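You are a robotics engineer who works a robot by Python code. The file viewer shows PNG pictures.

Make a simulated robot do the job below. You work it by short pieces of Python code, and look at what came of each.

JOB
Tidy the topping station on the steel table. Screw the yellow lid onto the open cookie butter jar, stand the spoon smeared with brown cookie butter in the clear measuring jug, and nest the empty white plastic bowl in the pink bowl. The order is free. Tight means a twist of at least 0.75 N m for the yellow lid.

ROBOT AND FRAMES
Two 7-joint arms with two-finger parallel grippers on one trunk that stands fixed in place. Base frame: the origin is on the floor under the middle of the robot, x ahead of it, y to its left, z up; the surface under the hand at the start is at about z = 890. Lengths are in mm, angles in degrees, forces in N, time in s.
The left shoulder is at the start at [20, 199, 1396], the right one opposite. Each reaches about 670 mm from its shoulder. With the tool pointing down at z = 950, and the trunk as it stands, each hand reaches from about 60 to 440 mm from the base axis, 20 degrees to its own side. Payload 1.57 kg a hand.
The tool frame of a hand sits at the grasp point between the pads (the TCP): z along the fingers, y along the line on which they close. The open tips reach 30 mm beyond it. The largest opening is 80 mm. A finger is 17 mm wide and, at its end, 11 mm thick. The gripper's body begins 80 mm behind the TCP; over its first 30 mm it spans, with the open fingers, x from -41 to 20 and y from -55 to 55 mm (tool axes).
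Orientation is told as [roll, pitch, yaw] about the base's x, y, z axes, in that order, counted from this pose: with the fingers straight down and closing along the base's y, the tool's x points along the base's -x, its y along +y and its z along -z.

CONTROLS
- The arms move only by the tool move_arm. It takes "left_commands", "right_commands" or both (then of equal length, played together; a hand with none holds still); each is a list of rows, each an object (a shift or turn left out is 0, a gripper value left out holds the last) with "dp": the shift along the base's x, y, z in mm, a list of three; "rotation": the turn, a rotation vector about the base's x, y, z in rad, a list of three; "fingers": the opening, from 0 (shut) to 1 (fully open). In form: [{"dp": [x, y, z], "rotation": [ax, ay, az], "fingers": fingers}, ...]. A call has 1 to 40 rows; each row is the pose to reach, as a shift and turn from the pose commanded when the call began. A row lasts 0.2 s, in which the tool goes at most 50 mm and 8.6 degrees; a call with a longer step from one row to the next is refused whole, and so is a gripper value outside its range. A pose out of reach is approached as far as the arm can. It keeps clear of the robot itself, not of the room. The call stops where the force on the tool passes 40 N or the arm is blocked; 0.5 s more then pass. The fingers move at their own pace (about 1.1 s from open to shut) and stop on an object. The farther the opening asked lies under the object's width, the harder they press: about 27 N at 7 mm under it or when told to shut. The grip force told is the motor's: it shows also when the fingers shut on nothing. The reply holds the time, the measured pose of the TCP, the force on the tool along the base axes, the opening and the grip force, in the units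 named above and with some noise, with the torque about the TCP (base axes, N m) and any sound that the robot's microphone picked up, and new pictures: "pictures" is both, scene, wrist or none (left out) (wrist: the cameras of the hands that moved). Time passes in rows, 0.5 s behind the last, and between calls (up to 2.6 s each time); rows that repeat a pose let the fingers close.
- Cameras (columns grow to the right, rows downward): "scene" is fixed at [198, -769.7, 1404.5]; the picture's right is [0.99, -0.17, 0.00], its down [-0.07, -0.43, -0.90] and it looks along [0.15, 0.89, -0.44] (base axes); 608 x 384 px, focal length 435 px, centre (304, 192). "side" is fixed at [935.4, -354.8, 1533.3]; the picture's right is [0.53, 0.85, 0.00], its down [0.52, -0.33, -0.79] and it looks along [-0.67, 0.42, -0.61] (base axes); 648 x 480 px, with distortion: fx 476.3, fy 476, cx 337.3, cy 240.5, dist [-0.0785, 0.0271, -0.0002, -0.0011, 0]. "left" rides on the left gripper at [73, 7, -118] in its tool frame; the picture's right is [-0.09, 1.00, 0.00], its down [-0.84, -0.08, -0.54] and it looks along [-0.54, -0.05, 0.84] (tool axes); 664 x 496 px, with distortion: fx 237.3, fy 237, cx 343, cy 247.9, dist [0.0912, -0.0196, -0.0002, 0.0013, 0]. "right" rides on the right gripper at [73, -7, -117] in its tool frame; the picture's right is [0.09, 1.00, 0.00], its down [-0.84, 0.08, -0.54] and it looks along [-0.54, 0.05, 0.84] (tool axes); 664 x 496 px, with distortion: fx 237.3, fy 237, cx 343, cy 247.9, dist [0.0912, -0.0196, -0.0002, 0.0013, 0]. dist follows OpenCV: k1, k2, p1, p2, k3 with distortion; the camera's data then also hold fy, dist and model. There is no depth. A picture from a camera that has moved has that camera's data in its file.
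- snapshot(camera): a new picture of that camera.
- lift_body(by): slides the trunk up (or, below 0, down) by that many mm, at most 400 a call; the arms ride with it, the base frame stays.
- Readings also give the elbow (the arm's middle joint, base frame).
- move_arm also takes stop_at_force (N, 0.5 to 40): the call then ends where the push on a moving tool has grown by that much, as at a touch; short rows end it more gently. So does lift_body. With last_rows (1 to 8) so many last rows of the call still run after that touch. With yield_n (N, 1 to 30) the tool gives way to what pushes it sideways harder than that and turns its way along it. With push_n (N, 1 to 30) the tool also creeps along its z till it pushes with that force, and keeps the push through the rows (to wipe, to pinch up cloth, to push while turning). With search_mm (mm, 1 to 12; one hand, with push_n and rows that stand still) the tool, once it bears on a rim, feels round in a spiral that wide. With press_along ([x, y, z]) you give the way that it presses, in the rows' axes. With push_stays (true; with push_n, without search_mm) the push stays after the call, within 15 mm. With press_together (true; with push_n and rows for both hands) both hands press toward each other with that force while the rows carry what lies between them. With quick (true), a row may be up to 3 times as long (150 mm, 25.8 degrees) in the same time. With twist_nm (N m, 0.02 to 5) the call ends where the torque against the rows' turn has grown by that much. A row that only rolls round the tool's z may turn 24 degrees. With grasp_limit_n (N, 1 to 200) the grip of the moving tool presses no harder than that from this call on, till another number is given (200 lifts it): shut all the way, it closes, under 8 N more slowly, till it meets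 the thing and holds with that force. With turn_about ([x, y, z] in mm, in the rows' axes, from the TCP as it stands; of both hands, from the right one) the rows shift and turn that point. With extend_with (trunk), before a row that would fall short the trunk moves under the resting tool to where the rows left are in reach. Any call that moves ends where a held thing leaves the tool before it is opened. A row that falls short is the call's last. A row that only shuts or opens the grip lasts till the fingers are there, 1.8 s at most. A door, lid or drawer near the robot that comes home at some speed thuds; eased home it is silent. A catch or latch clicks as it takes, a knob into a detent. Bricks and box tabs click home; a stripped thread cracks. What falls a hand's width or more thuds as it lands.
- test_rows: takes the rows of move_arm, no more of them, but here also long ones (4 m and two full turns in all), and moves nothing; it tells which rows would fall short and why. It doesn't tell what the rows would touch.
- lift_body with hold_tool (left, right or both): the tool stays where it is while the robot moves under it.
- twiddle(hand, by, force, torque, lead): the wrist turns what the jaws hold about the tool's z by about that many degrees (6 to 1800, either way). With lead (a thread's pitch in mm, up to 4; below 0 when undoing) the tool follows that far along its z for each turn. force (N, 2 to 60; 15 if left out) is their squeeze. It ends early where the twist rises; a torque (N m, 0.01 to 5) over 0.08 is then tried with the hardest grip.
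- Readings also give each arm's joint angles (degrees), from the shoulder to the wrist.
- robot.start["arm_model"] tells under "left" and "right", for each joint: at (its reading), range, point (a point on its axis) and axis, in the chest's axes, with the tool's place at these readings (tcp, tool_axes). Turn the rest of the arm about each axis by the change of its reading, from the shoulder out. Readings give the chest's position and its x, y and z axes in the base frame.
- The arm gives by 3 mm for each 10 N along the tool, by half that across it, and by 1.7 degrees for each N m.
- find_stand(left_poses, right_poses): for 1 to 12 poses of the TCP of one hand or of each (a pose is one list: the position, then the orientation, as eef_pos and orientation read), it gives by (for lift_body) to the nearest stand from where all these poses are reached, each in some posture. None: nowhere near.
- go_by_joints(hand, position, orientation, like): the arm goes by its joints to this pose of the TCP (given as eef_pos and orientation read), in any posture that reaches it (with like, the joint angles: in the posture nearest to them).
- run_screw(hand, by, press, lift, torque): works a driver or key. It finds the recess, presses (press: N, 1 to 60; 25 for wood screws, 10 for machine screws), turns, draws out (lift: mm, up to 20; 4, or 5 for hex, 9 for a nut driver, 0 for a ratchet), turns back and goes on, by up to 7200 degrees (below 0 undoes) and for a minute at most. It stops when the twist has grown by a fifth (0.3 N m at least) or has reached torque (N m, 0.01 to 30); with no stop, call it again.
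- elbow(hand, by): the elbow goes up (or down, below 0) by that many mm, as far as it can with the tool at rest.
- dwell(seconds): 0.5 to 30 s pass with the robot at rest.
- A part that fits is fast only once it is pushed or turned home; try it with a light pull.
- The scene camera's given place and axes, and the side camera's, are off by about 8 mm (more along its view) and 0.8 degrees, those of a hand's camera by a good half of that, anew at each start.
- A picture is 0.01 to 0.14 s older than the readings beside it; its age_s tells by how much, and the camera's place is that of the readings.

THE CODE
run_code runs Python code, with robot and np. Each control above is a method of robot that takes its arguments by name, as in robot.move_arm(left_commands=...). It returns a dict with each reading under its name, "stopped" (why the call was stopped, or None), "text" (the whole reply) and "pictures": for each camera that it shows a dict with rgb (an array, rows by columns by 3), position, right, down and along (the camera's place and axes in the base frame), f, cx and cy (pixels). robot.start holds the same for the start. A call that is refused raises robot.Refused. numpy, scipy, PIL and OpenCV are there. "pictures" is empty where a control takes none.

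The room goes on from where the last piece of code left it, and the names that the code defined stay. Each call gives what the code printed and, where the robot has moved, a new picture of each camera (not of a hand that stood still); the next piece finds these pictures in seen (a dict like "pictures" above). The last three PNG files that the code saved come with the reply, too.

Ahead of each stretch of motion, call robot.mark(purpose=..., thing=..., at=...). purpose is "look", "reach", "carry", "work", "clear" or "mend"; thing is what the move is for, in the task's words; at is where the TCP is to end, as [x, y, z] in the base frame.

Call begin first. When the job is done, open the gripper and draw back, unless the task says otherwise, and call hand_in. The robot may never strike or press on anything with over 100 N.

Request:
begin()

```text
The code runs in /workdir/runs/start0.
time_s: 0.0
left_eef_pos: [349.5, 294.4, 1260.2]
left_orientation: [0.0, 0.0, 0.1]
left_wrist_force: [0.2, -1.6, 0.0]
left_wrist_torque: [0.0, 0.0, 0.0]
left_opening: 80.0
left_finger_force: 0.1
left_joint angles: [77.9, 56.5, -55.0, 94.3, 84.7, -115.2, 34.5]
left_elbow: [166.8, 388.3, 1377.8]
right_eef_pos: [346.7, -43.2, 1254.9]
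right_orientation: [0.0, 0.0, 0.0]
right_wrist_force: [0.5, 0.6, -0.3]
right_wrist_torque: [-0.03, 0.02, -0.01]
right_opening: 80.1
right_finger_force: 0.1
right_joint angles: [89.2, 14.9, -72.6, 87.7, -91.5, 107.2, -107.5]
right_elbow: [259.0, -233.4, 1400.4]
trunk travel left (down, up): [-771.0, 469.0]
chest position: [0.5, -0.8, 1395.3]
chest axes: [[1.0, 0.0, 0.0], [0.0, 1.0, 0.0], [0.0, 0.0, 1.0]]
at 0 s; pictures: scene, right, left, side
```

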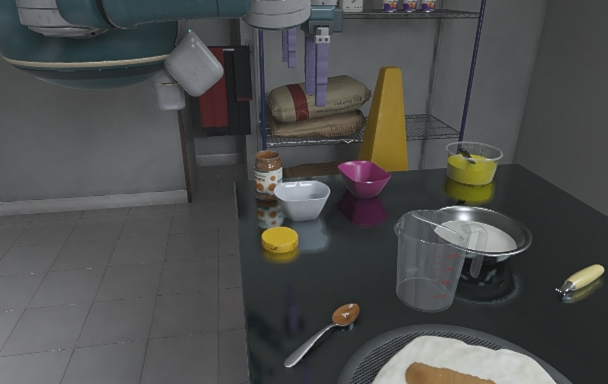

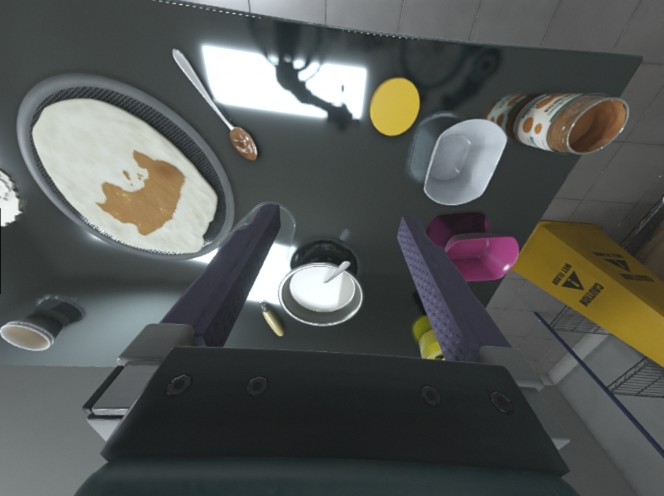

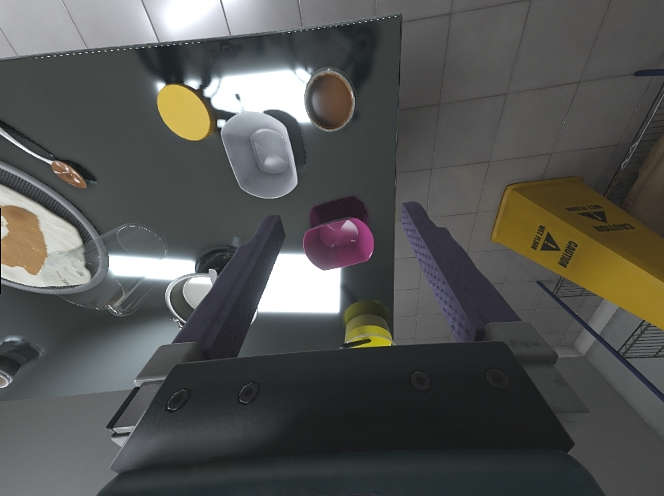

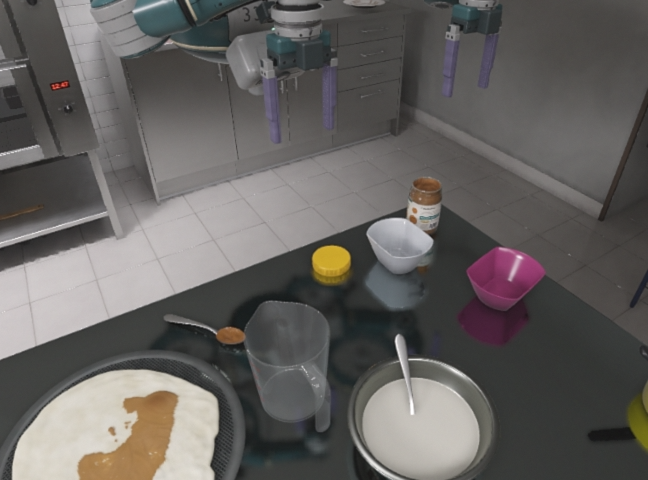

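```python
import cv2, pickle, os
from PIL import Image
S=robot.start
print(S.keys())
for k,p in S['pictures'].items():
    print(k,{a:(b if a!='rgb' else b.shape) for a,b in p.items()})
    Image.fromarray(p['rgb']).resize((p['rgb'].shape[1]*2,p['rgb'].shape[0]*2),Image.BICUBIC).save(f's_{k}.png')
print(S['arm_model'])
print([a for a in dir(robot) if not a.startswith('_')])
print(os.getcwd(), os.listdir('.'))
```

```text
dict_keys(['stopped', 'text', 'time_s', 'left_eef_pos', 'left_orientation', 'left_wrist_force', 'left_wrist_torque', 'left_opening', 'left_finger_force', 'left_joint angles', 'left_elbow', 'right_eef_pos', 'right_orientation', 'right_wrist_force', 'right_wrist_torque', 'right_opening', 'right_finger_force', 'right_joint angles', 'right_elbow', 'trunk travel left (down, up)', 'chest position', 'chest axes', 'pictures', 'arm_model'])
scene {'position': array([ 198. , -769.7, 1404.5]), 'right': array([ 0.986 , -0.1665,  0.    ]), 'down': array([-0.0731, -0.4329, -0.8985]), 'along': array([ 0.1496,  0.8859, -0.439 ]), 'f': 435.0, 'cx': 304.0, 'cy': 192.0, 'age_s': 0.135, 'rgb': (384, 608, 3)}
right {'position': array([ 273.5,  -50.1, 1371.3]), 'right': array([-9.140e-02,  9.959e-01,  8.000e-04]), 'down': array([0.8373, 0.0763, 0.5414]), 'along': array([ 0.539 ,  0.0502, -0.8408]), 'f': 237.3, 'cx': 343.0, 'cy': 247.9, 'fy': 237.0, 'dist': array([ 0.0912, -0.0196, -0.0002,  0.0013,  0.    ]), 'model': 'radial', 'age_s': 0.114, 'rgb': (496, 664, 3)}
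left {'position': array([ 276.5,  300.1, 1379.6]), 'right': array([9.180e-02, 9.958e-01, 9.000e-04]), 'down': array([ 0.837 , -0.0777,  0.5417]), 'along': array([ 0.5394, -0.0491, -0.8406]), 'f': 237.3, 'cx': 343.0, 'cy': 247.9, 'fy': 237.0, 'dist': array([ 0.0912, -0.0196, -0.0002,  0.0013,  0.    ]), 'model': 'radial', 'age_s': 0.113, 'rgb': (496, 664, 3)}
side {'position': array([ 935.4, -354.8, 1533.3]), 'right': array([0.5323, 0.8465, 0.    ]), 'down': array([ 0.5189, -0.3263, -0.7901]), 'along': array([-0.6688,  0.4206, -0.613 ]), 'f': 476.3, 'cx': 337.3, 'cy': 240.5, 'fy': 476.0, 'dist': array([-0.0785,  0.0271, -0.0002, -0.0011,  0.    ]), 'model': 'radial', 'age_s': 0.127, 'rgb': (480, 648, 3)}
{'left': {'at': [77.95, 56.53, -55.03, 94.29, 84.68, -115.17, 34.53], 'range': [[-66.0, 170.0], [-23.0, 147.0], [-147.0, 147.0], [2.0, 144.0], [-164.0, 164.0], [-115.0, 115.0], [-172.0, 172.0]], 'point': [[20.0, 137.8, 0.0], [20.0, 198.9, 0.0], [58.7, 258.8, -8.3], [169.7, 386.6, -16.6], [238.0, 371.3, 11.2], [349.9, 294.2, 75.1], [349.9, 294.3, 20.1]], 'axis': [[0.0, -1.0, 0.0], [0.2088, 0.0, 0.9779], [-0.5394, -0.8341, 0.1152], [0.2964, -0.3161, -0.9012], [-0.7456, 0.5131, -0.4252], [-0.5668, -0.8239, -0.0003], [-0.0002, -0.0003, 1.0]], 'slides': [False, False, False, False, False, False, False], 'tcp': [350.0, 294.3, -134.9], 'tool_axes': [[-1.0, -0.0001, -0.0002], [-0.0001, 1.0, 0.0003], [0.0002, 0.0003, -1.0]]}, 'right': {'at': [89.24, 14.91, -72.57, 87.71, -91.47, 107.19, -107.53], 'range': [[-66.0, 170.0], [-23.0, 147.0], [-147.0, 147.0], [2.0, 144.0], [-164.0, 164.0], [-115.0, 115.0], [-172.0, 172.0]], 'point': [[20.0, -137.8, 0.0], [20.0, -198.9, 0.0], [89.3, -217.4, -0.9], [257.7, -236.3, 4.7], [303.0, -179.7, 25.0], [346.2, -42.9, 69.3], [346.2, -42.9, 14.3]],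 'axis': [[0.0, -1.0, 0.0], [-0.0132, 0.0, -0.9999], [0.9662, -0.2574, -0.0128], [-0.0645, -0.2895, 0.955], [0.2878, 0.9109, 0.2956], [-0.9535, 0.3012, 0.0001], [-0.0001, 0.0001, -1.0]], 'slides': [False, False, False, False, False, False, False], 'tcp': [346.2, -42.9, -140.7], 'tool_axes': [[-1.0, 0.0, 0.0001], [0.0, 1.0, 0.0001], [-0.0001, 0.0001, -1.0]]}}
['Refused', 'start']
/workdir/runs/start0 ['now.json', '.link', 's_left.png', '.new', '.mark', '.shown', 's_scene.png', 'printed.txt', 's_side.png', 'pics', 's_right.png']
at 0 s; pictures: s_right.png, s_left.png, s_side.png
```

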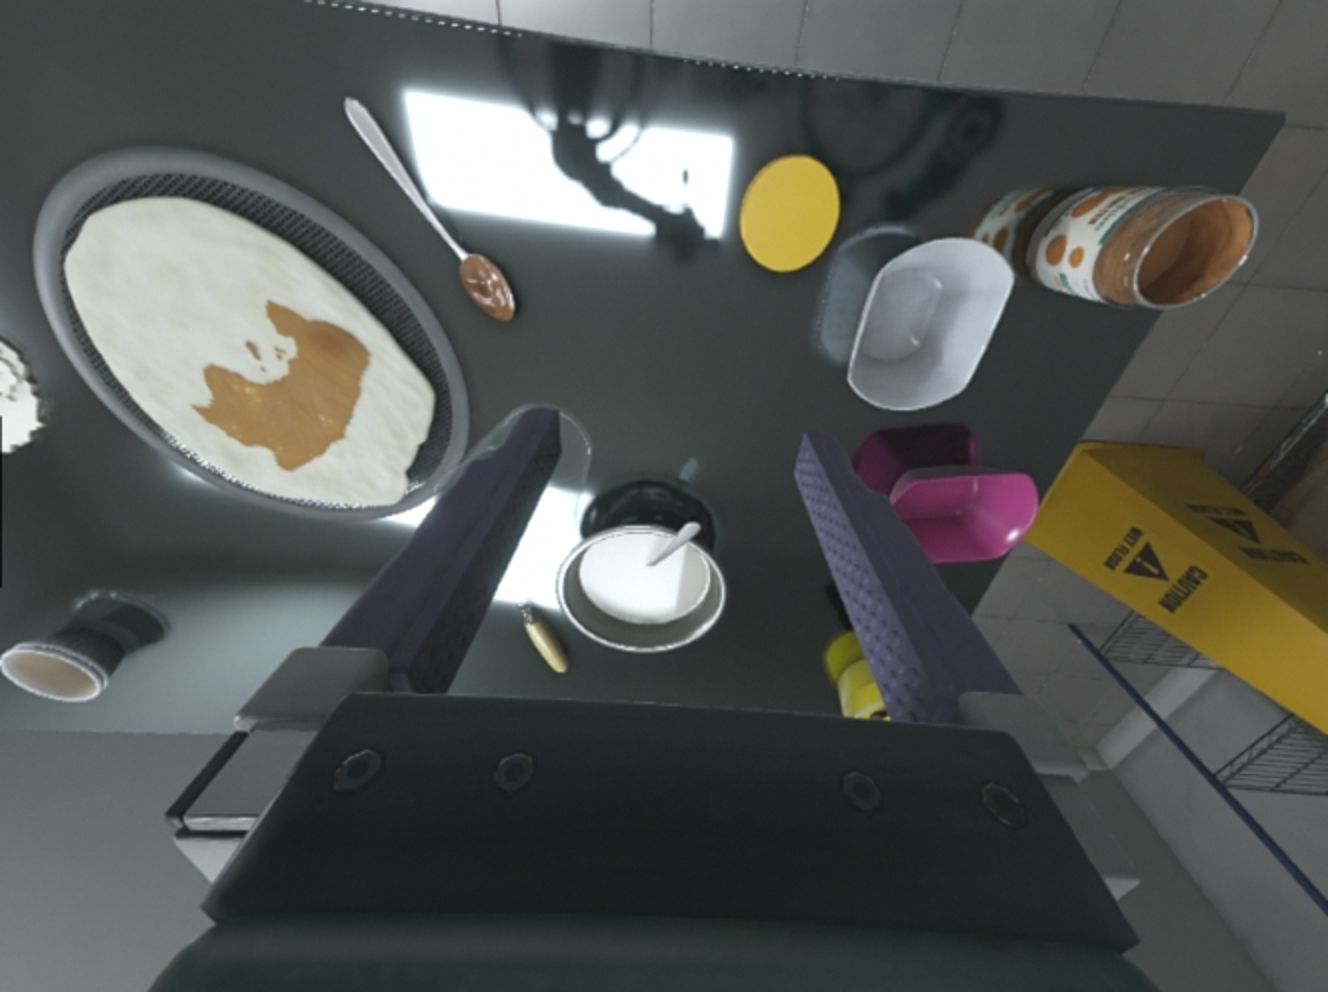

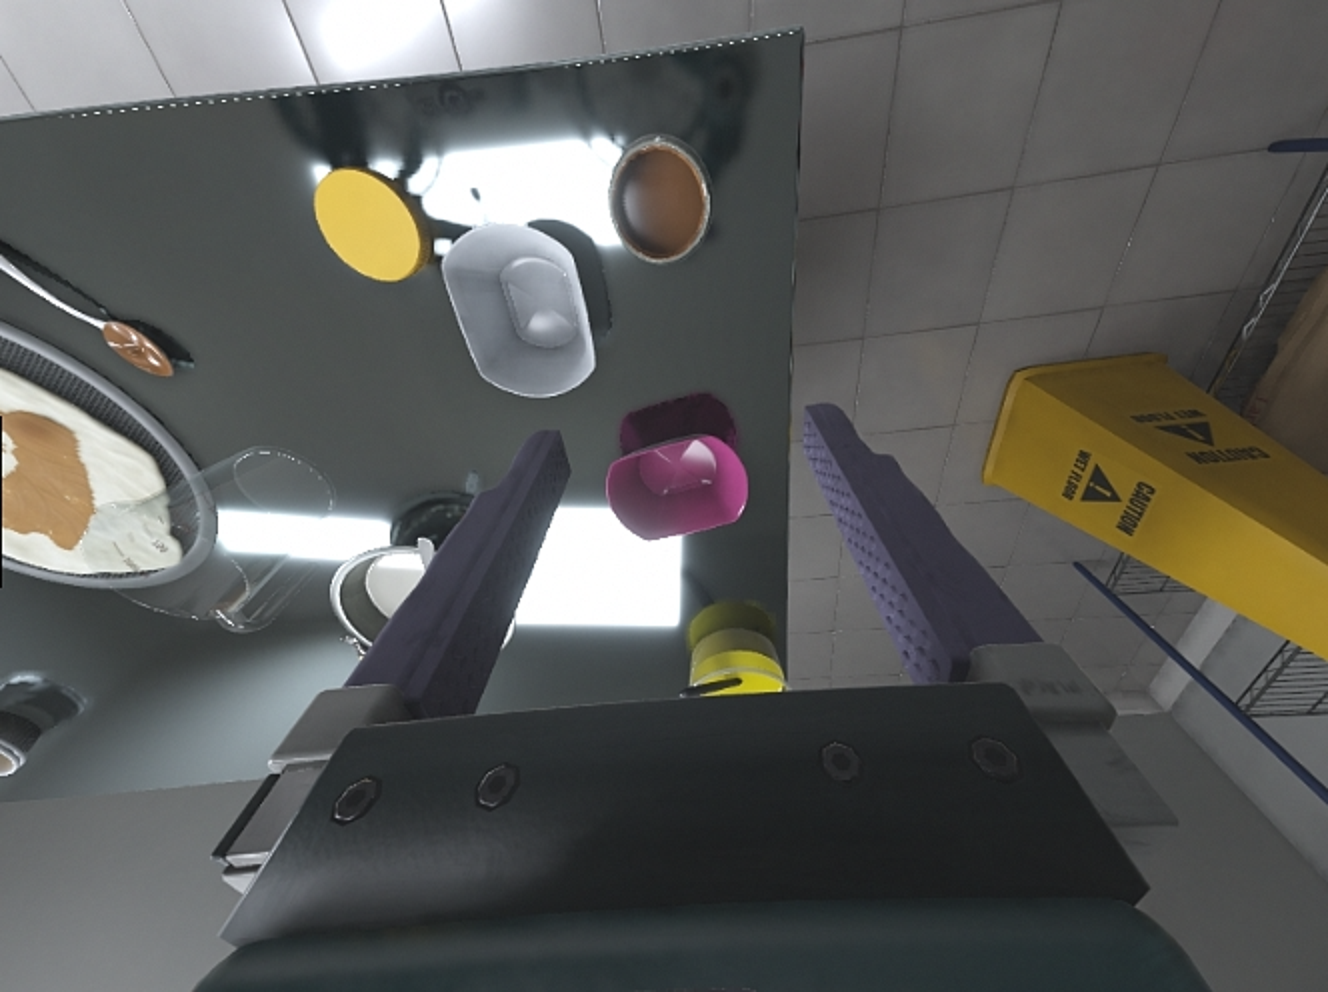

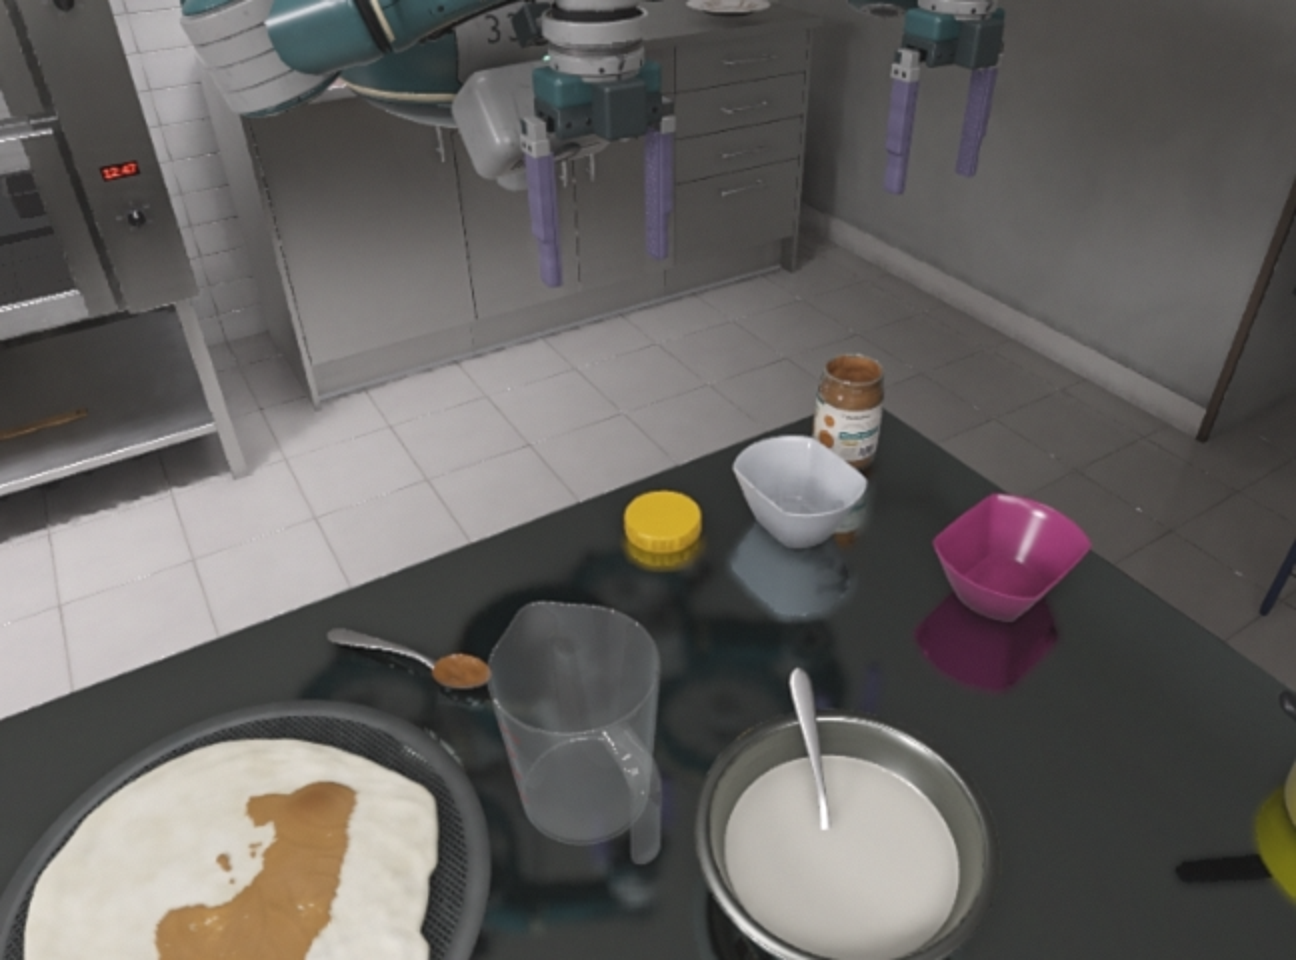

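```python
from scipy.spatial.transform import Rotation as Rot
from scipy.optimize import least_squares
from PIL import ImageDraw
def KD(p):
    K=np.array([[p['f'],0,p['cx']],[0,p.get('fy',p['f']),p['cy']],[0,0,1.]])
    return K,np.array(p.get('dist',np.zeros(5)),float)
def Rc(p):
    M=np.array([p['right'],p['down'],p['along']],float)
    u,s,v=np.linalg.svd(M); return u@v
def proj(p,X):
    X=np.atleast_2d(np.array(X,float)); K,D=KD(p)
    Y=(X-p['position'])@Rc(p).T
    return cv2.projectPoints(Y.reshape(-1,1,3),np.zeros(3),np.zeros(3),K,D)[0].reshape(-1,2)
def ray(p,uv):
    uv=np.atleast_2d(np.array(uv,float)); K,D=KD(p)
    n=cv2.undistortPointsIter(uv.reshape(-1,1,2),K,D,None,None,(3,60,1e-9)).reshape(-1,2)
    d=np.c_[n,np.ones(len(n))]@Rc(p)
    return d/np.linalg.norm(d,axis=1)[:,None]
def onz(p,uv,z):
    d=ray(p,uv); t=(z-p['position'][2])/d[:,2]
    return p['position']+d*t[:,None]
def tri(obs):
    A=np.zeros((3,3));b=np.zeros(3)
    for p,uv in obs:
        d=ray(p,uv)[0];M=np.eye(3)-np.outer(d,d);A+=M;b+=M@p['position']
    X=np.linalg.solve(A,b)
    return X,[np.round(proj(p,X)[0]-np.array(uv),1) for p,uv in obs]
def crop(p,box,sc,name=None,lines=(),step=10,gamma=1.0,pts=()):
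    x0,y0,x1,y1=box
    a=p['rgb'][y0:y1,x0:x1]
    if gamma!=1: a=(255*(a/255.)**gamma).astype(np.uint8)
    im=Image.fromarray(a).resize(((x1-x0)*sc,(y1-y0)*sc),Image.BICUBIC)
    d=ImageDraw.Draw(im)
    T=lambda uv:((uv[0]-x0+.5)*sc,(uv[1]-y0+.5)*sc)
    for x in range((x0//step+1)*step,x1,step):
        X=T((x,0))[0]; d.line([(X,0),(X,6)],fill=(0,255,0)); d.text((X-8,7),str(x),fill=(0,255,0))
        for y in range((y0//step+1)*step,y1,step):
            Y=T((0,y))[1]; d.rectangle([X-.5,Y-.5,X+.5,Y+.5],fill=(0,255,0))
    for y in range((y0//step+1)*step,y1,step):
        Y=T((0,y))[1]; d.line([(0,Y),(6,Y)],fill=(0,255,0)); d.text((8,Y-5),str(y),fill=(0,255,0))
    cols=[(255,0,0),(0,255,255),(255,0,255),(0,100,255),(255,255,0)]
    for i,L in enumerate(lines):
        uv=proj(p,L); d.line([T(q) for q in uv],fill=cols[i%5])
    for q in pts:
        X,Y=T(q); d.ellipse([X-2,Y-2,X+2,Y+2],outline=(255,0,0))
    if name: im.save(name)
    return im
def sheet(ims,name,cols=2):
    w=max(i.width for i in ims);h=max(i.height for i in ims)
    rows=(len(ims)+cols-1)//cols
    o=Image.new('RGB',(w*cols,h*rows))
    for k,i in enumerate(ims): o.paste(i,((k%cols)*w,(k//cols)*h))
    o.save(name)
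def circ(c,r,n=60):
    t=np.linspace(0,2*np.pi,n+1); return np.c_[c[0]+r*np.cos(t),c[1]+r*np.sin(t),np.full(n+1,c[2])]
np.set_printoptions(precision=2,suppress=True,linewidth=160)
P0=S['pictures']
crop(P0['scene'],(235,135,405,270),7,'a.png')
crop(P0['side'],(300,165,560,330),5,'b.png')
crop(P0['left'],(145,55,385,280),5,'c.png')
```

```text
at 0 s; pictures: a.png, b.png, c.png
```

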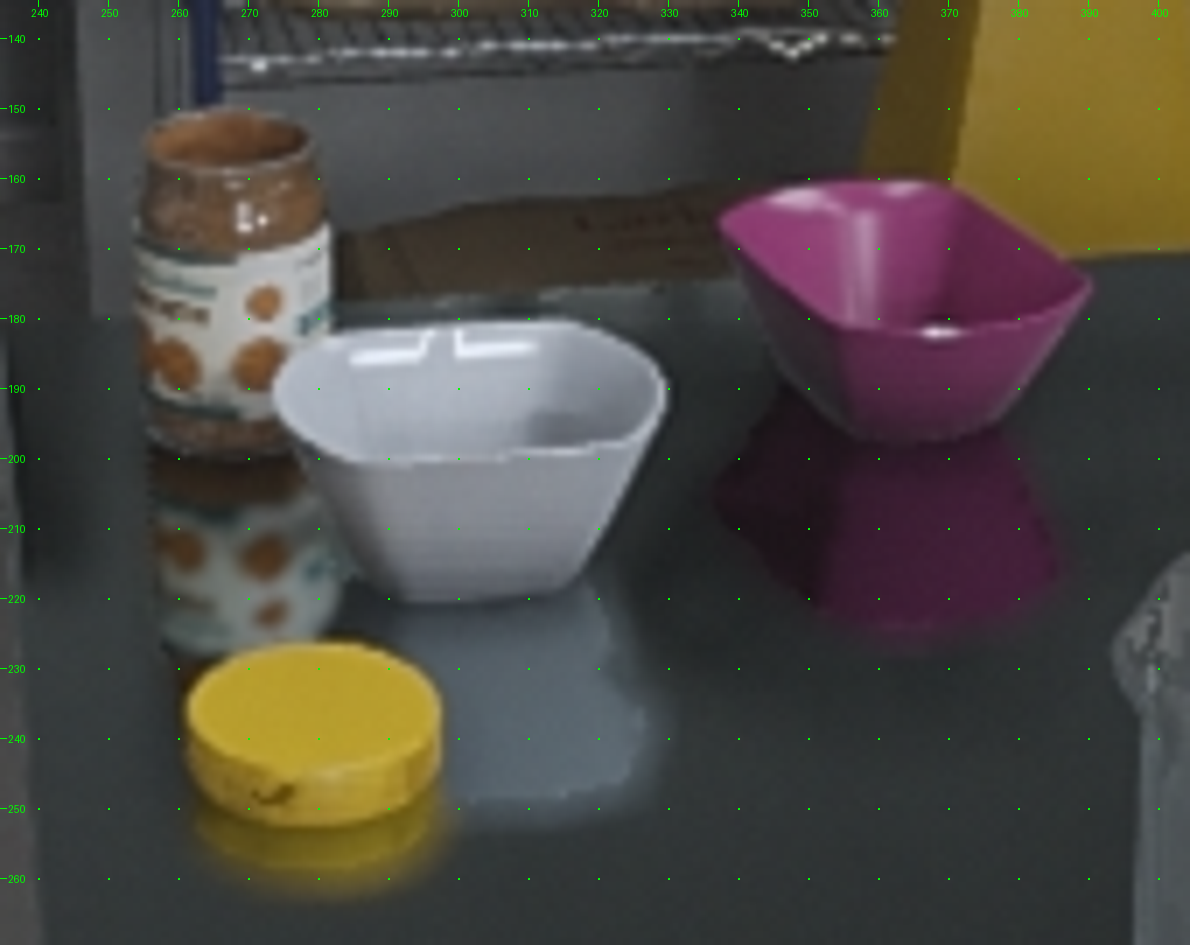

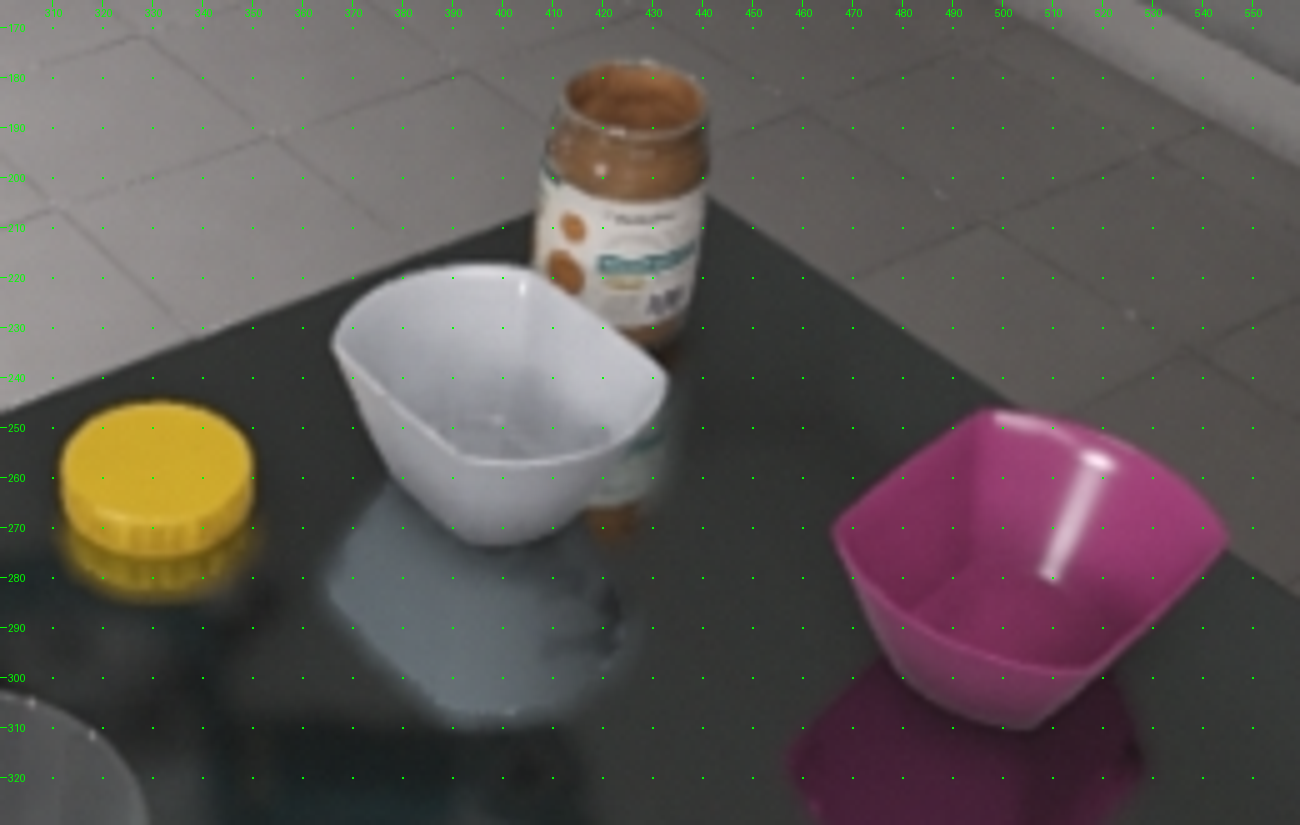

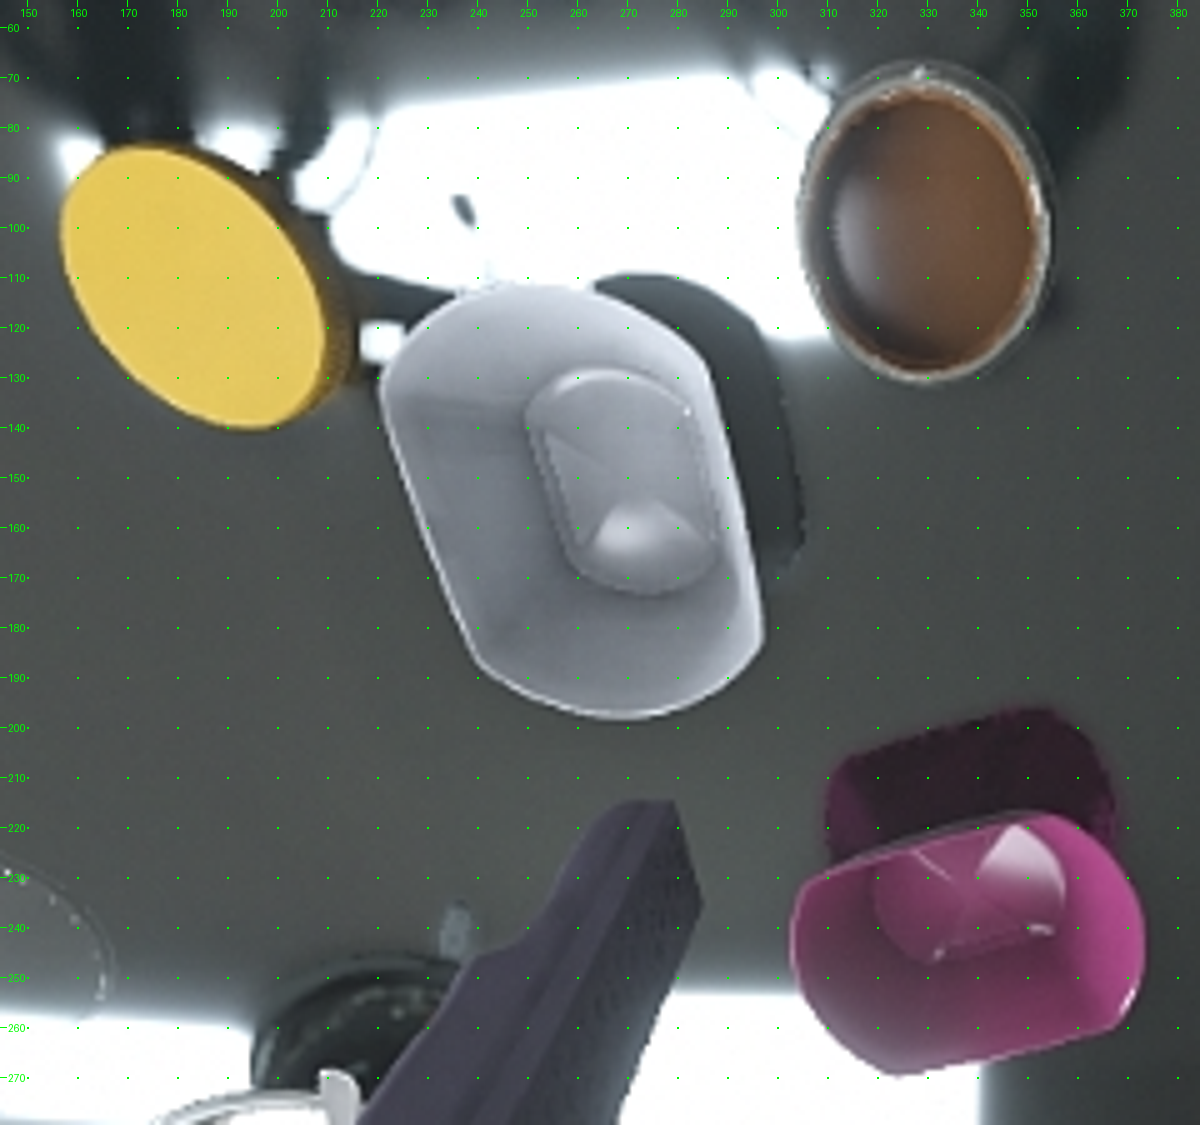

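```python
crop(P0['right'],(360,50,650,295),4,'a.png')
sheet([crop(P0['right'],(160,35,280,175),5),crop(P0['left'],(0,110,180,330),4,gamma=.7)],'b.png')
sheet([crop(P0['side'],(150,285,350,445),4,gamma=.7),crop(P0['scene'],(275,195,500,380),4,gamma=.7)],'c.png',1)
```

```text
at 0 s; pictures: a.png, b.png, c.png
```

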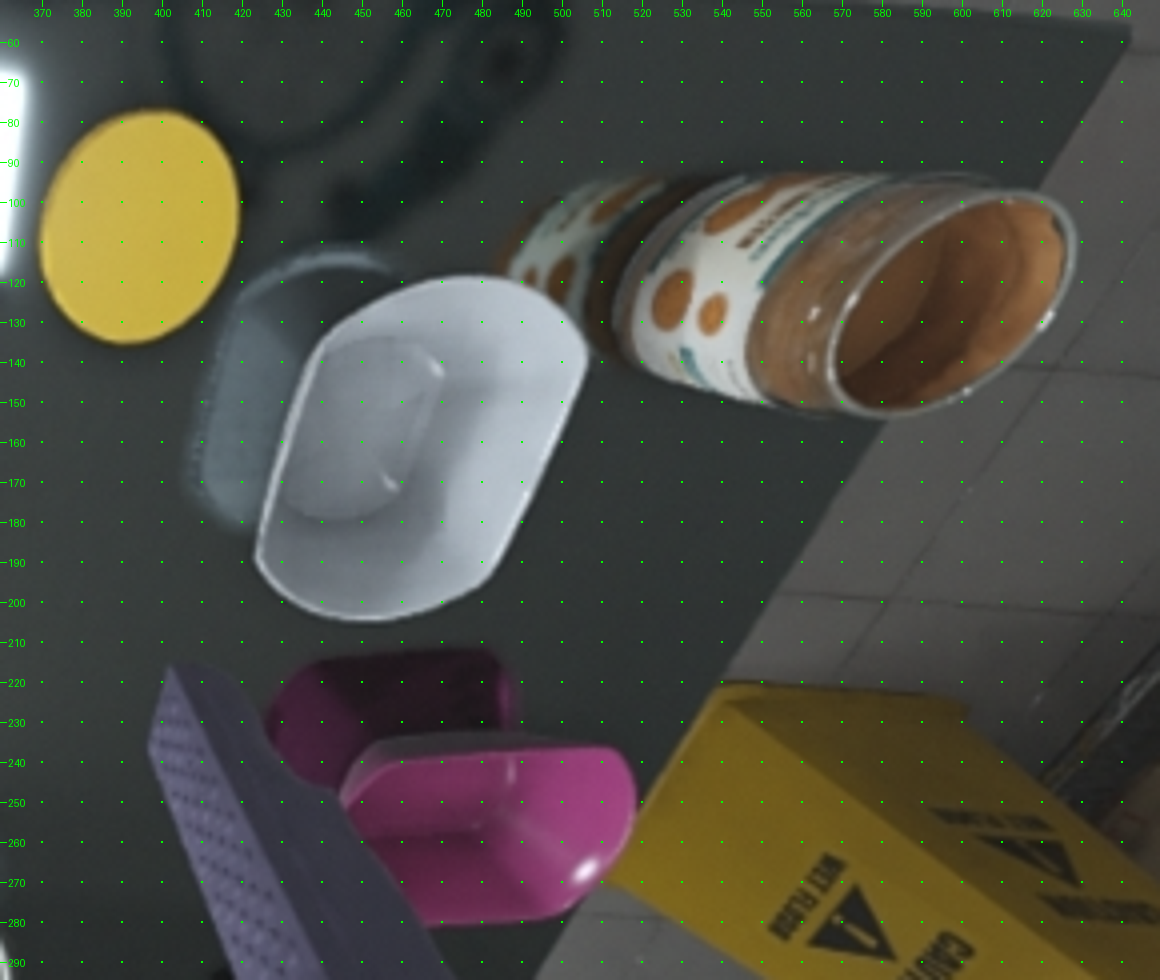

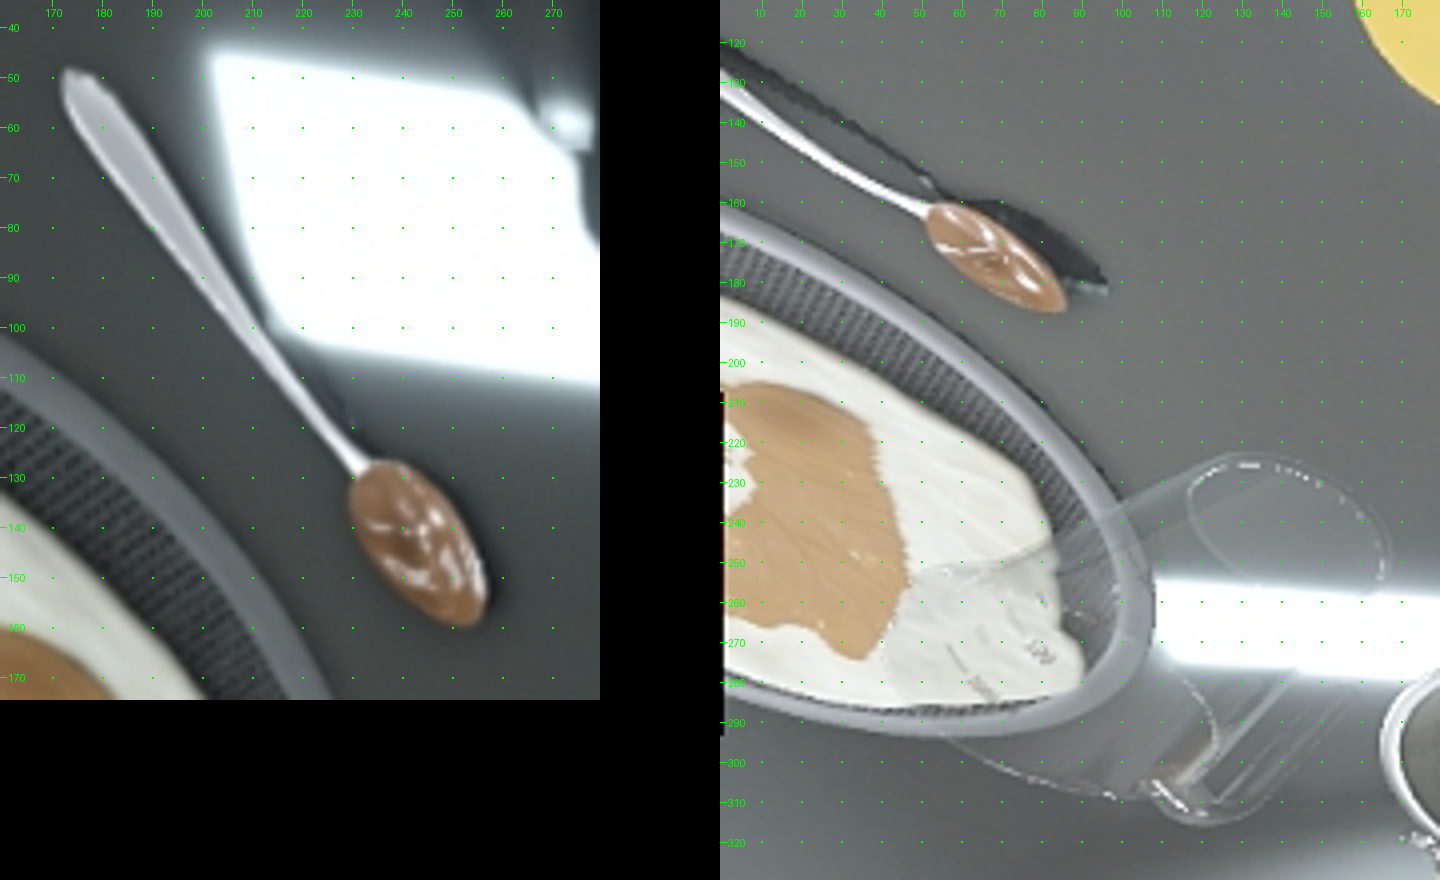

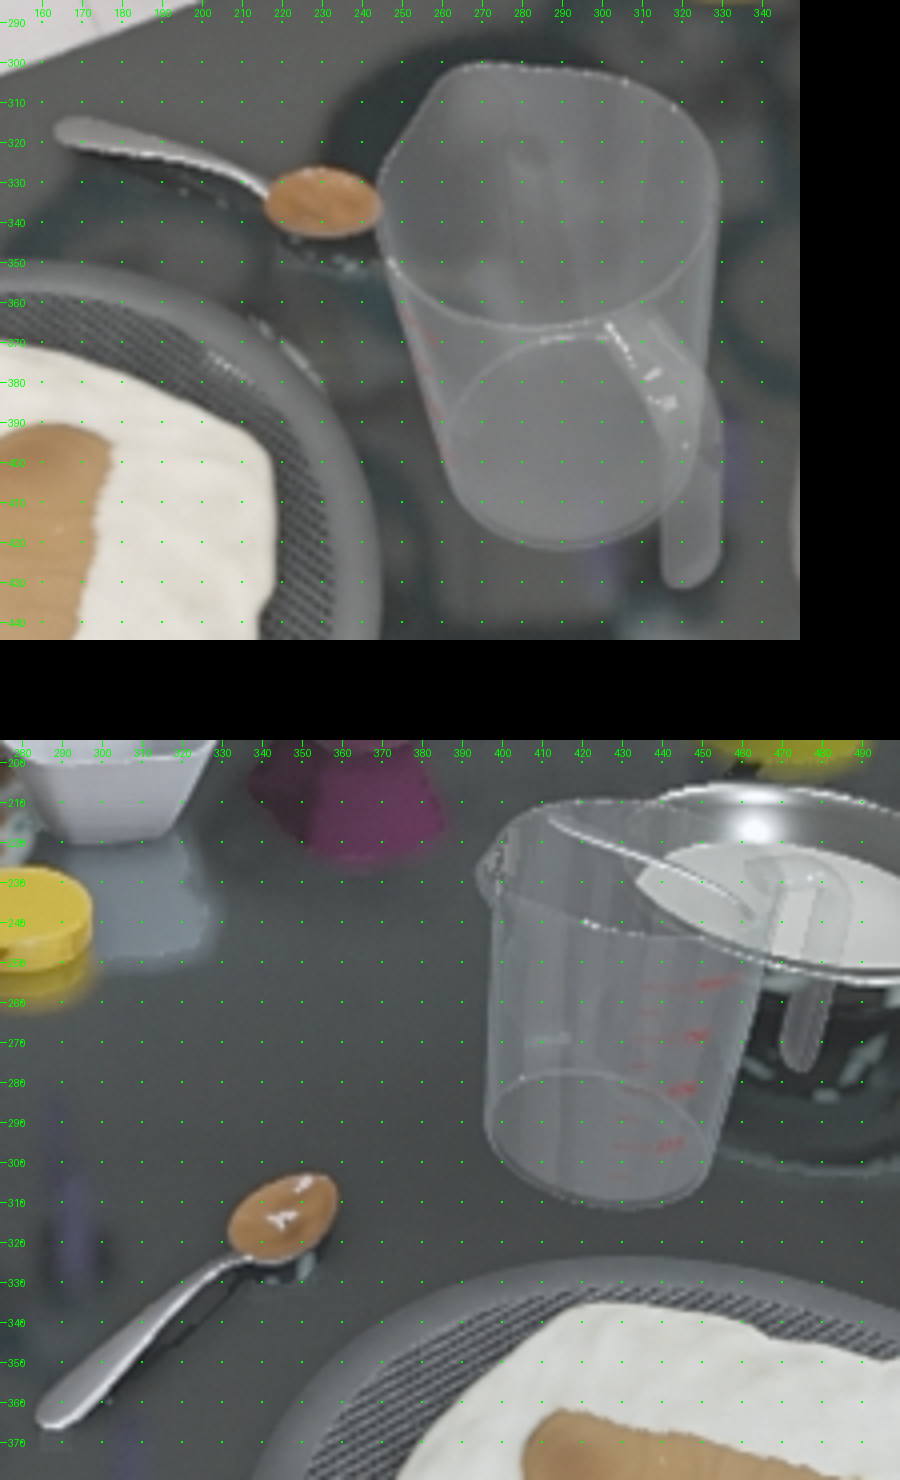

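```python
F={
'lid':{'scene':(279.3,235.4),'side':(330.8,256.3),'left':(183,111.8),'right':(394.4,106)},
'jar':{'scene':(267.2,154.5),'side':(426.4,184.2),'left':(328.8,100.5),'right':(597.3,125.3)},
'w1':{'side':(366,233),'left':(220.5,131),'right':(439.5,136),'scene':(283.5,200.3)},
'w2':{'side':(391,256.5),'left':(240.3,187.3),'right':(423.3,189.5),'scene':(323.5,198.5)},
'w3':{'side':(433,240),'left':(297.3,183),'right':(482,194),'scene':(317,180)},
'w4':{'side':(405,218),'left':(286,127.5),'right':(507,138)},
'p1':{'side':(465.7,270.5),'left':(305.3,231.5),'right':(457,240),'scene':(353.5,181)},
'p2':{'side':(517.5,299),'left':(323,270),'scene':(390.5,175.5)},
'p3':{'side':(545,272),'left':(368,260),'right':(498,279),'scene':(370,160.5)},
'p4':{'side':(496,246),'left':(352,216.7),'right':(512,236),'scene':(337,166)},
'sp_tip':{'side':(244.7,338),'left':(86,186.5),'right':(254.5,159),'scene':(356.5,304.5)},
'sp_neck':{'side':(216,333),'left':(52,162),'right':(232,128.5),'scene':(336,323.5)},
'sp_end':{'side':(163,316.5),'right':(173,48.5),'scene':(285,365.5)},
'jugbot':{'side':(292.5,394.5),'left':(141.5,242),'scene':(424.5,294)},
'corner':{'left':(401.5,14),'right':(642.5,56)},
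}
for k,o in F.items():
    X,e=tri([(P0[c],uv) for c,uv in o.items()]); print(k,X,dict(zip(o,e)))
    if 'left' in o and 'right' in o: print('    LR',tri([(P0[c],o[c]) for c in ('left','right')]))
sheet([crop(P0['side'],(250,50,350,155),6),crop(P0['side'],(425,15,515,110),6),crop(P0['scene'],(270,20,350,115),6)],'a.png',2)
```

```text
lid [285.25  35.12 905.9 ] {'scene': array([ 2.6, -0.5]), 'side': array([-1.3, -0.8]), 'left': array([ 1.9, -1.2]), 'right': array([-0.4, -1.7])}
    LR (array([286.85,  35.05, 912.64]), [array([0.1, 0.3]), array([ 0.1, -0.3])])
jar [285.4  282.48 999.88] {'scene': array([ 2.3, -0.6]), 'side': array([-0. , -0.7]), 'left': array([ 1.5, -0.7]), 'right': array([-0.9, -4.5])}
    LR (array([ 287.87,  280.75, 1006.78]), [array([0.2, 1.9]), array([ 1.1, -1.8])])
w1 [310.98 105.4  954.16] {'side': array([-0.5, -0.7]), 'left': array([ 0.6, -2. ]), 'right': array([ 1.5, -6.2]), 'scene': array([ 5.4, -0.6])}
    LR (array([316.23, 104.7 , 957.61]), [array([0.6, 2.1]), array([ 0.6, -2.1])])
w2 [399.35 104.13 953.73] {'side': array([ 0.4, -0.3]), 'left': array([-0. , -2.2]), 'right': array([-0.1, -3.1]), 'scene': array([ 3.5, -1.3])}
    LR (array([402.86, 104.48, 957.48]), [array([0.1, 0.4]), array([ 0.1, -0.4])])
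w3 [401.64 207.4  953.17] {'side': array([ 0.2, -0.5]), 'left': array([ 0.6, -1.3]), 'right': array([-0.8, -2.2]), 'scene': array([ 2.1, -0.9])}
    LR (array([403.04, 207.03, 958.39]), [array([0.1, 0.5]), array([ 0.1, -0.5])])
w4 [315.45 206.36 955.61] {'side': array([ 0.9, -0.4]), 'left': array([-0.3, -0.3]), 'right': array([-1.1, -0.3])}
    LR (array([315.71, 207.12, 957.32]), [array([-0. , -0.1]), array([-0. ,  0.1])])
p1 [499.83 202.67 947.52] {'side': array([-0.1, -0.7]), 'left': array([ 0.3, -2.8]), 'right': array([-0.2, -2.3]), 'scene': array([ 3.8, -1.7])}
    LR (array([503.09, 202.11, 952.32]), [array([-0. , -0.3]), array([-0. ,  0.3])])
p2 [603.53 225.62 945.29] {'side': array([-1.3,  0. ]), 'left': array([ 0.6, -2.8]), 'scene': array([ 2.5, -1.7])}
p3 [584.76 325.97 948.98] {'side': array([ 0. , -0.8]), 'left': array([-0.8, -1.9]), 'right': array([ 2.1, -3.6]), 'scene': array([ 4.4, -1.5])}
    LR (array([594.78, 327.71, 945.95]), [array([0. , 0.9]), array([ 0.1, -0.9])])
p4 [479.43 302.03 948.89] {'side': array([-1.4, -0.1]), 'left': array([ 1.2, -0.8]), 'right': array([ 0.3, -3.1]), 'scene': array([ 3.2, -1.4])}
    LR (array([481.  , 299.49, 954.2 ]), [array([0.1, 1.2]), array([ 0.3, -1.2])])
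sp_tip [ 391.91 -203.71  902.71] {'side': array([-1.4, -0.4]), 'left': array([ 0.8, -2.6]), 'right': array([ 0.1, -0.6]), 'scene': array([ 3.7, -1.4])}
    LR (array([ 393.48, -202.46,  907.86]), [array([-0.4, -0.9]), array([0., 1.])])
sp_neck [ 347.19 -238.8   896.03] {'side': array([-0.8, -1.5]), 'left': array([ 1.2, -2.1]), 'right': array([-0.4, -0.5]), 'scene': array([ 3.7, -0.2])}
    LR (array([ 348.2 , -235.73,  902.75]), [array([-0.4, -0.8]), array([0.1, 0.8])])
sp_end [ 250.91 -306.39  888.51] {'side': array([-0.2, -1.4]), 'right': array([ 0.8, -0.9]), 'scene': array([2.2, 1.3])}
jugbot [ 526.31 -183.13  890.33] {'side': array([-1.5, -1.1]), 'left': array([ 1.3, -2.2]), 'scene': array([ 3.3, -1.2])}
corner [200.99 392.26 887.67] {'left': array([-0.2,  2.7]), 'right': array([ 1.7, -2.2])}
    LR (array([200.99, 392.26, 887.67]), [array([-0.2,  2.7]), array([ 1.7, -2.2])])
at 0 s; pictures: a.png
```

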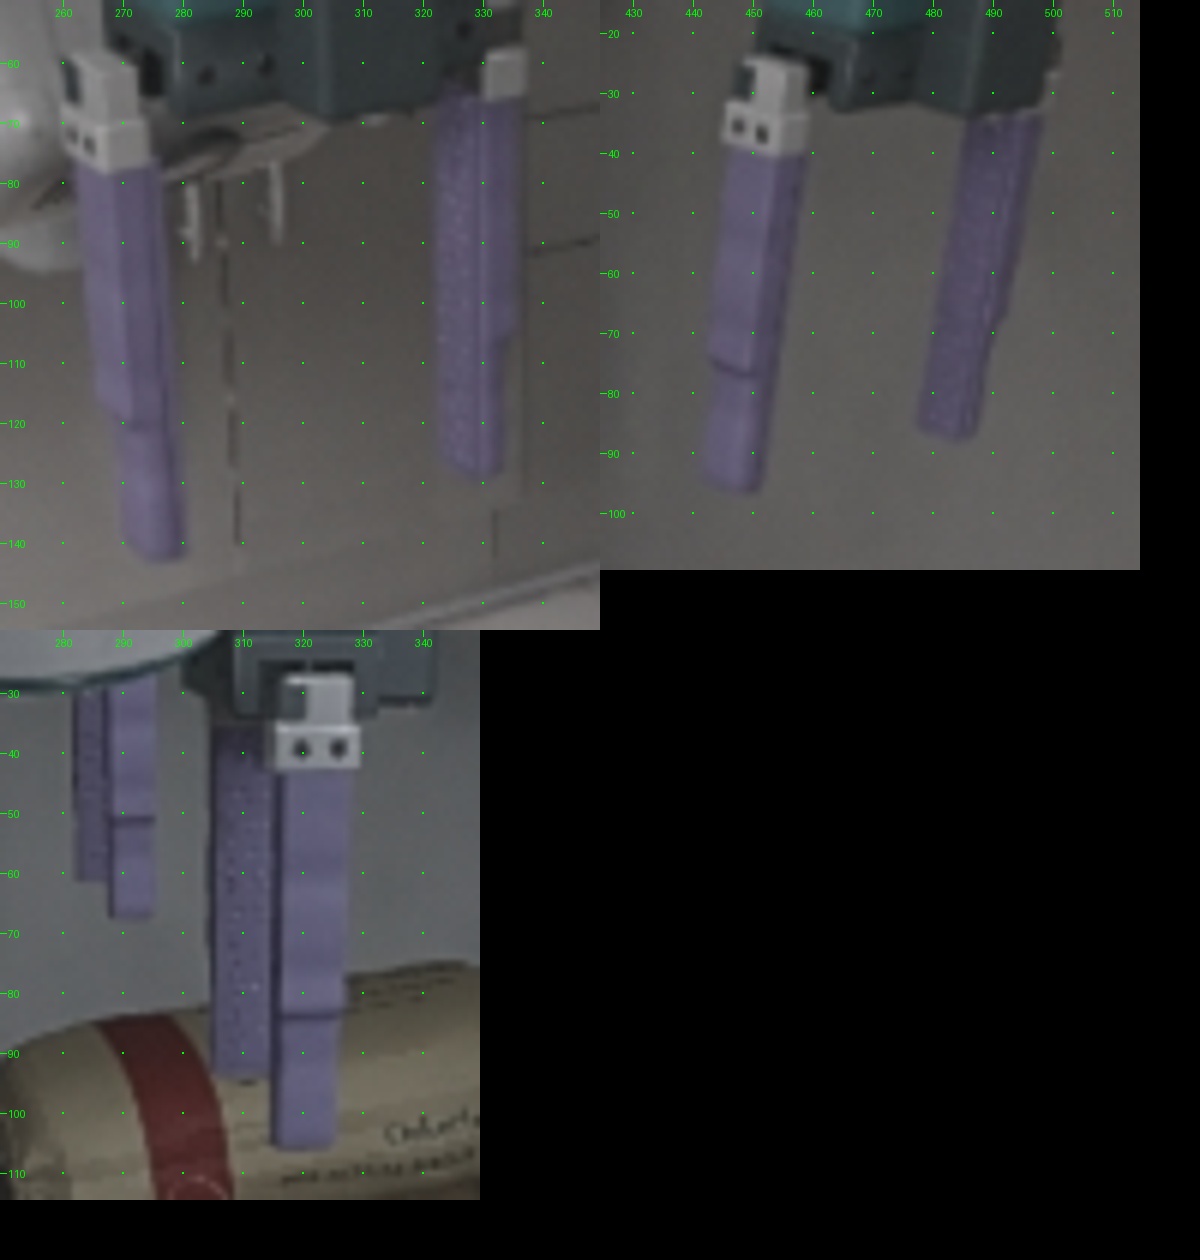

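```python
R0=np.diag([-1.,1,-1])
def Rtool(o): return Rot.from_euler('xyz',o,degrees=True).as_matrix()@R0
def ori(R): return Rot.from_matrix(R@R0.T).as_euler('xyz',degrees=True)
def pose(r,h): return np.array(r[h+'_eef_pos'],float),Rtool(r[h+'_orientation'])
def fingerlines(r,h):
    p,R=pose(r,h); w=r[h+'_opening']/2; out=[]
    for s in (-1,1):
        L=np.array([[-8.5,w,-60],[-8.5,w,30],[8.5,w,30],[8.5,w,-60],[8.5,w,30],[8.5,w+11,30],[8.5,w+11,0],[8.5,w+11,30],[-8.5,w+11,30],[-8.5,w+11,0],[-8.5,w+11,30],[-8.5,w,30]])*[1,s,1]
        out.append(p+L@R.T)
    return out
FL=fingerlines(S,'left')+fingerlines(S,'right')
sheet([crop(P0['side'],(250,50,350,155),6,lines=FL),crop(P0['side'],(425,15,515,110),6,lines=FL),crop(P0['scene'],(270,20,350,115),6,lines=FL)],'a.png',2)
sheet([crop(P0['left'],(200,180,500,350),4,lines=FL[:2],gamma=.7),crop(P0['right'],(200,180,500,350),4,lines=FL[2:],gamma=.7)],'b.png',1)
```

```text
at 0 s; pictures: a.png, b.png
```

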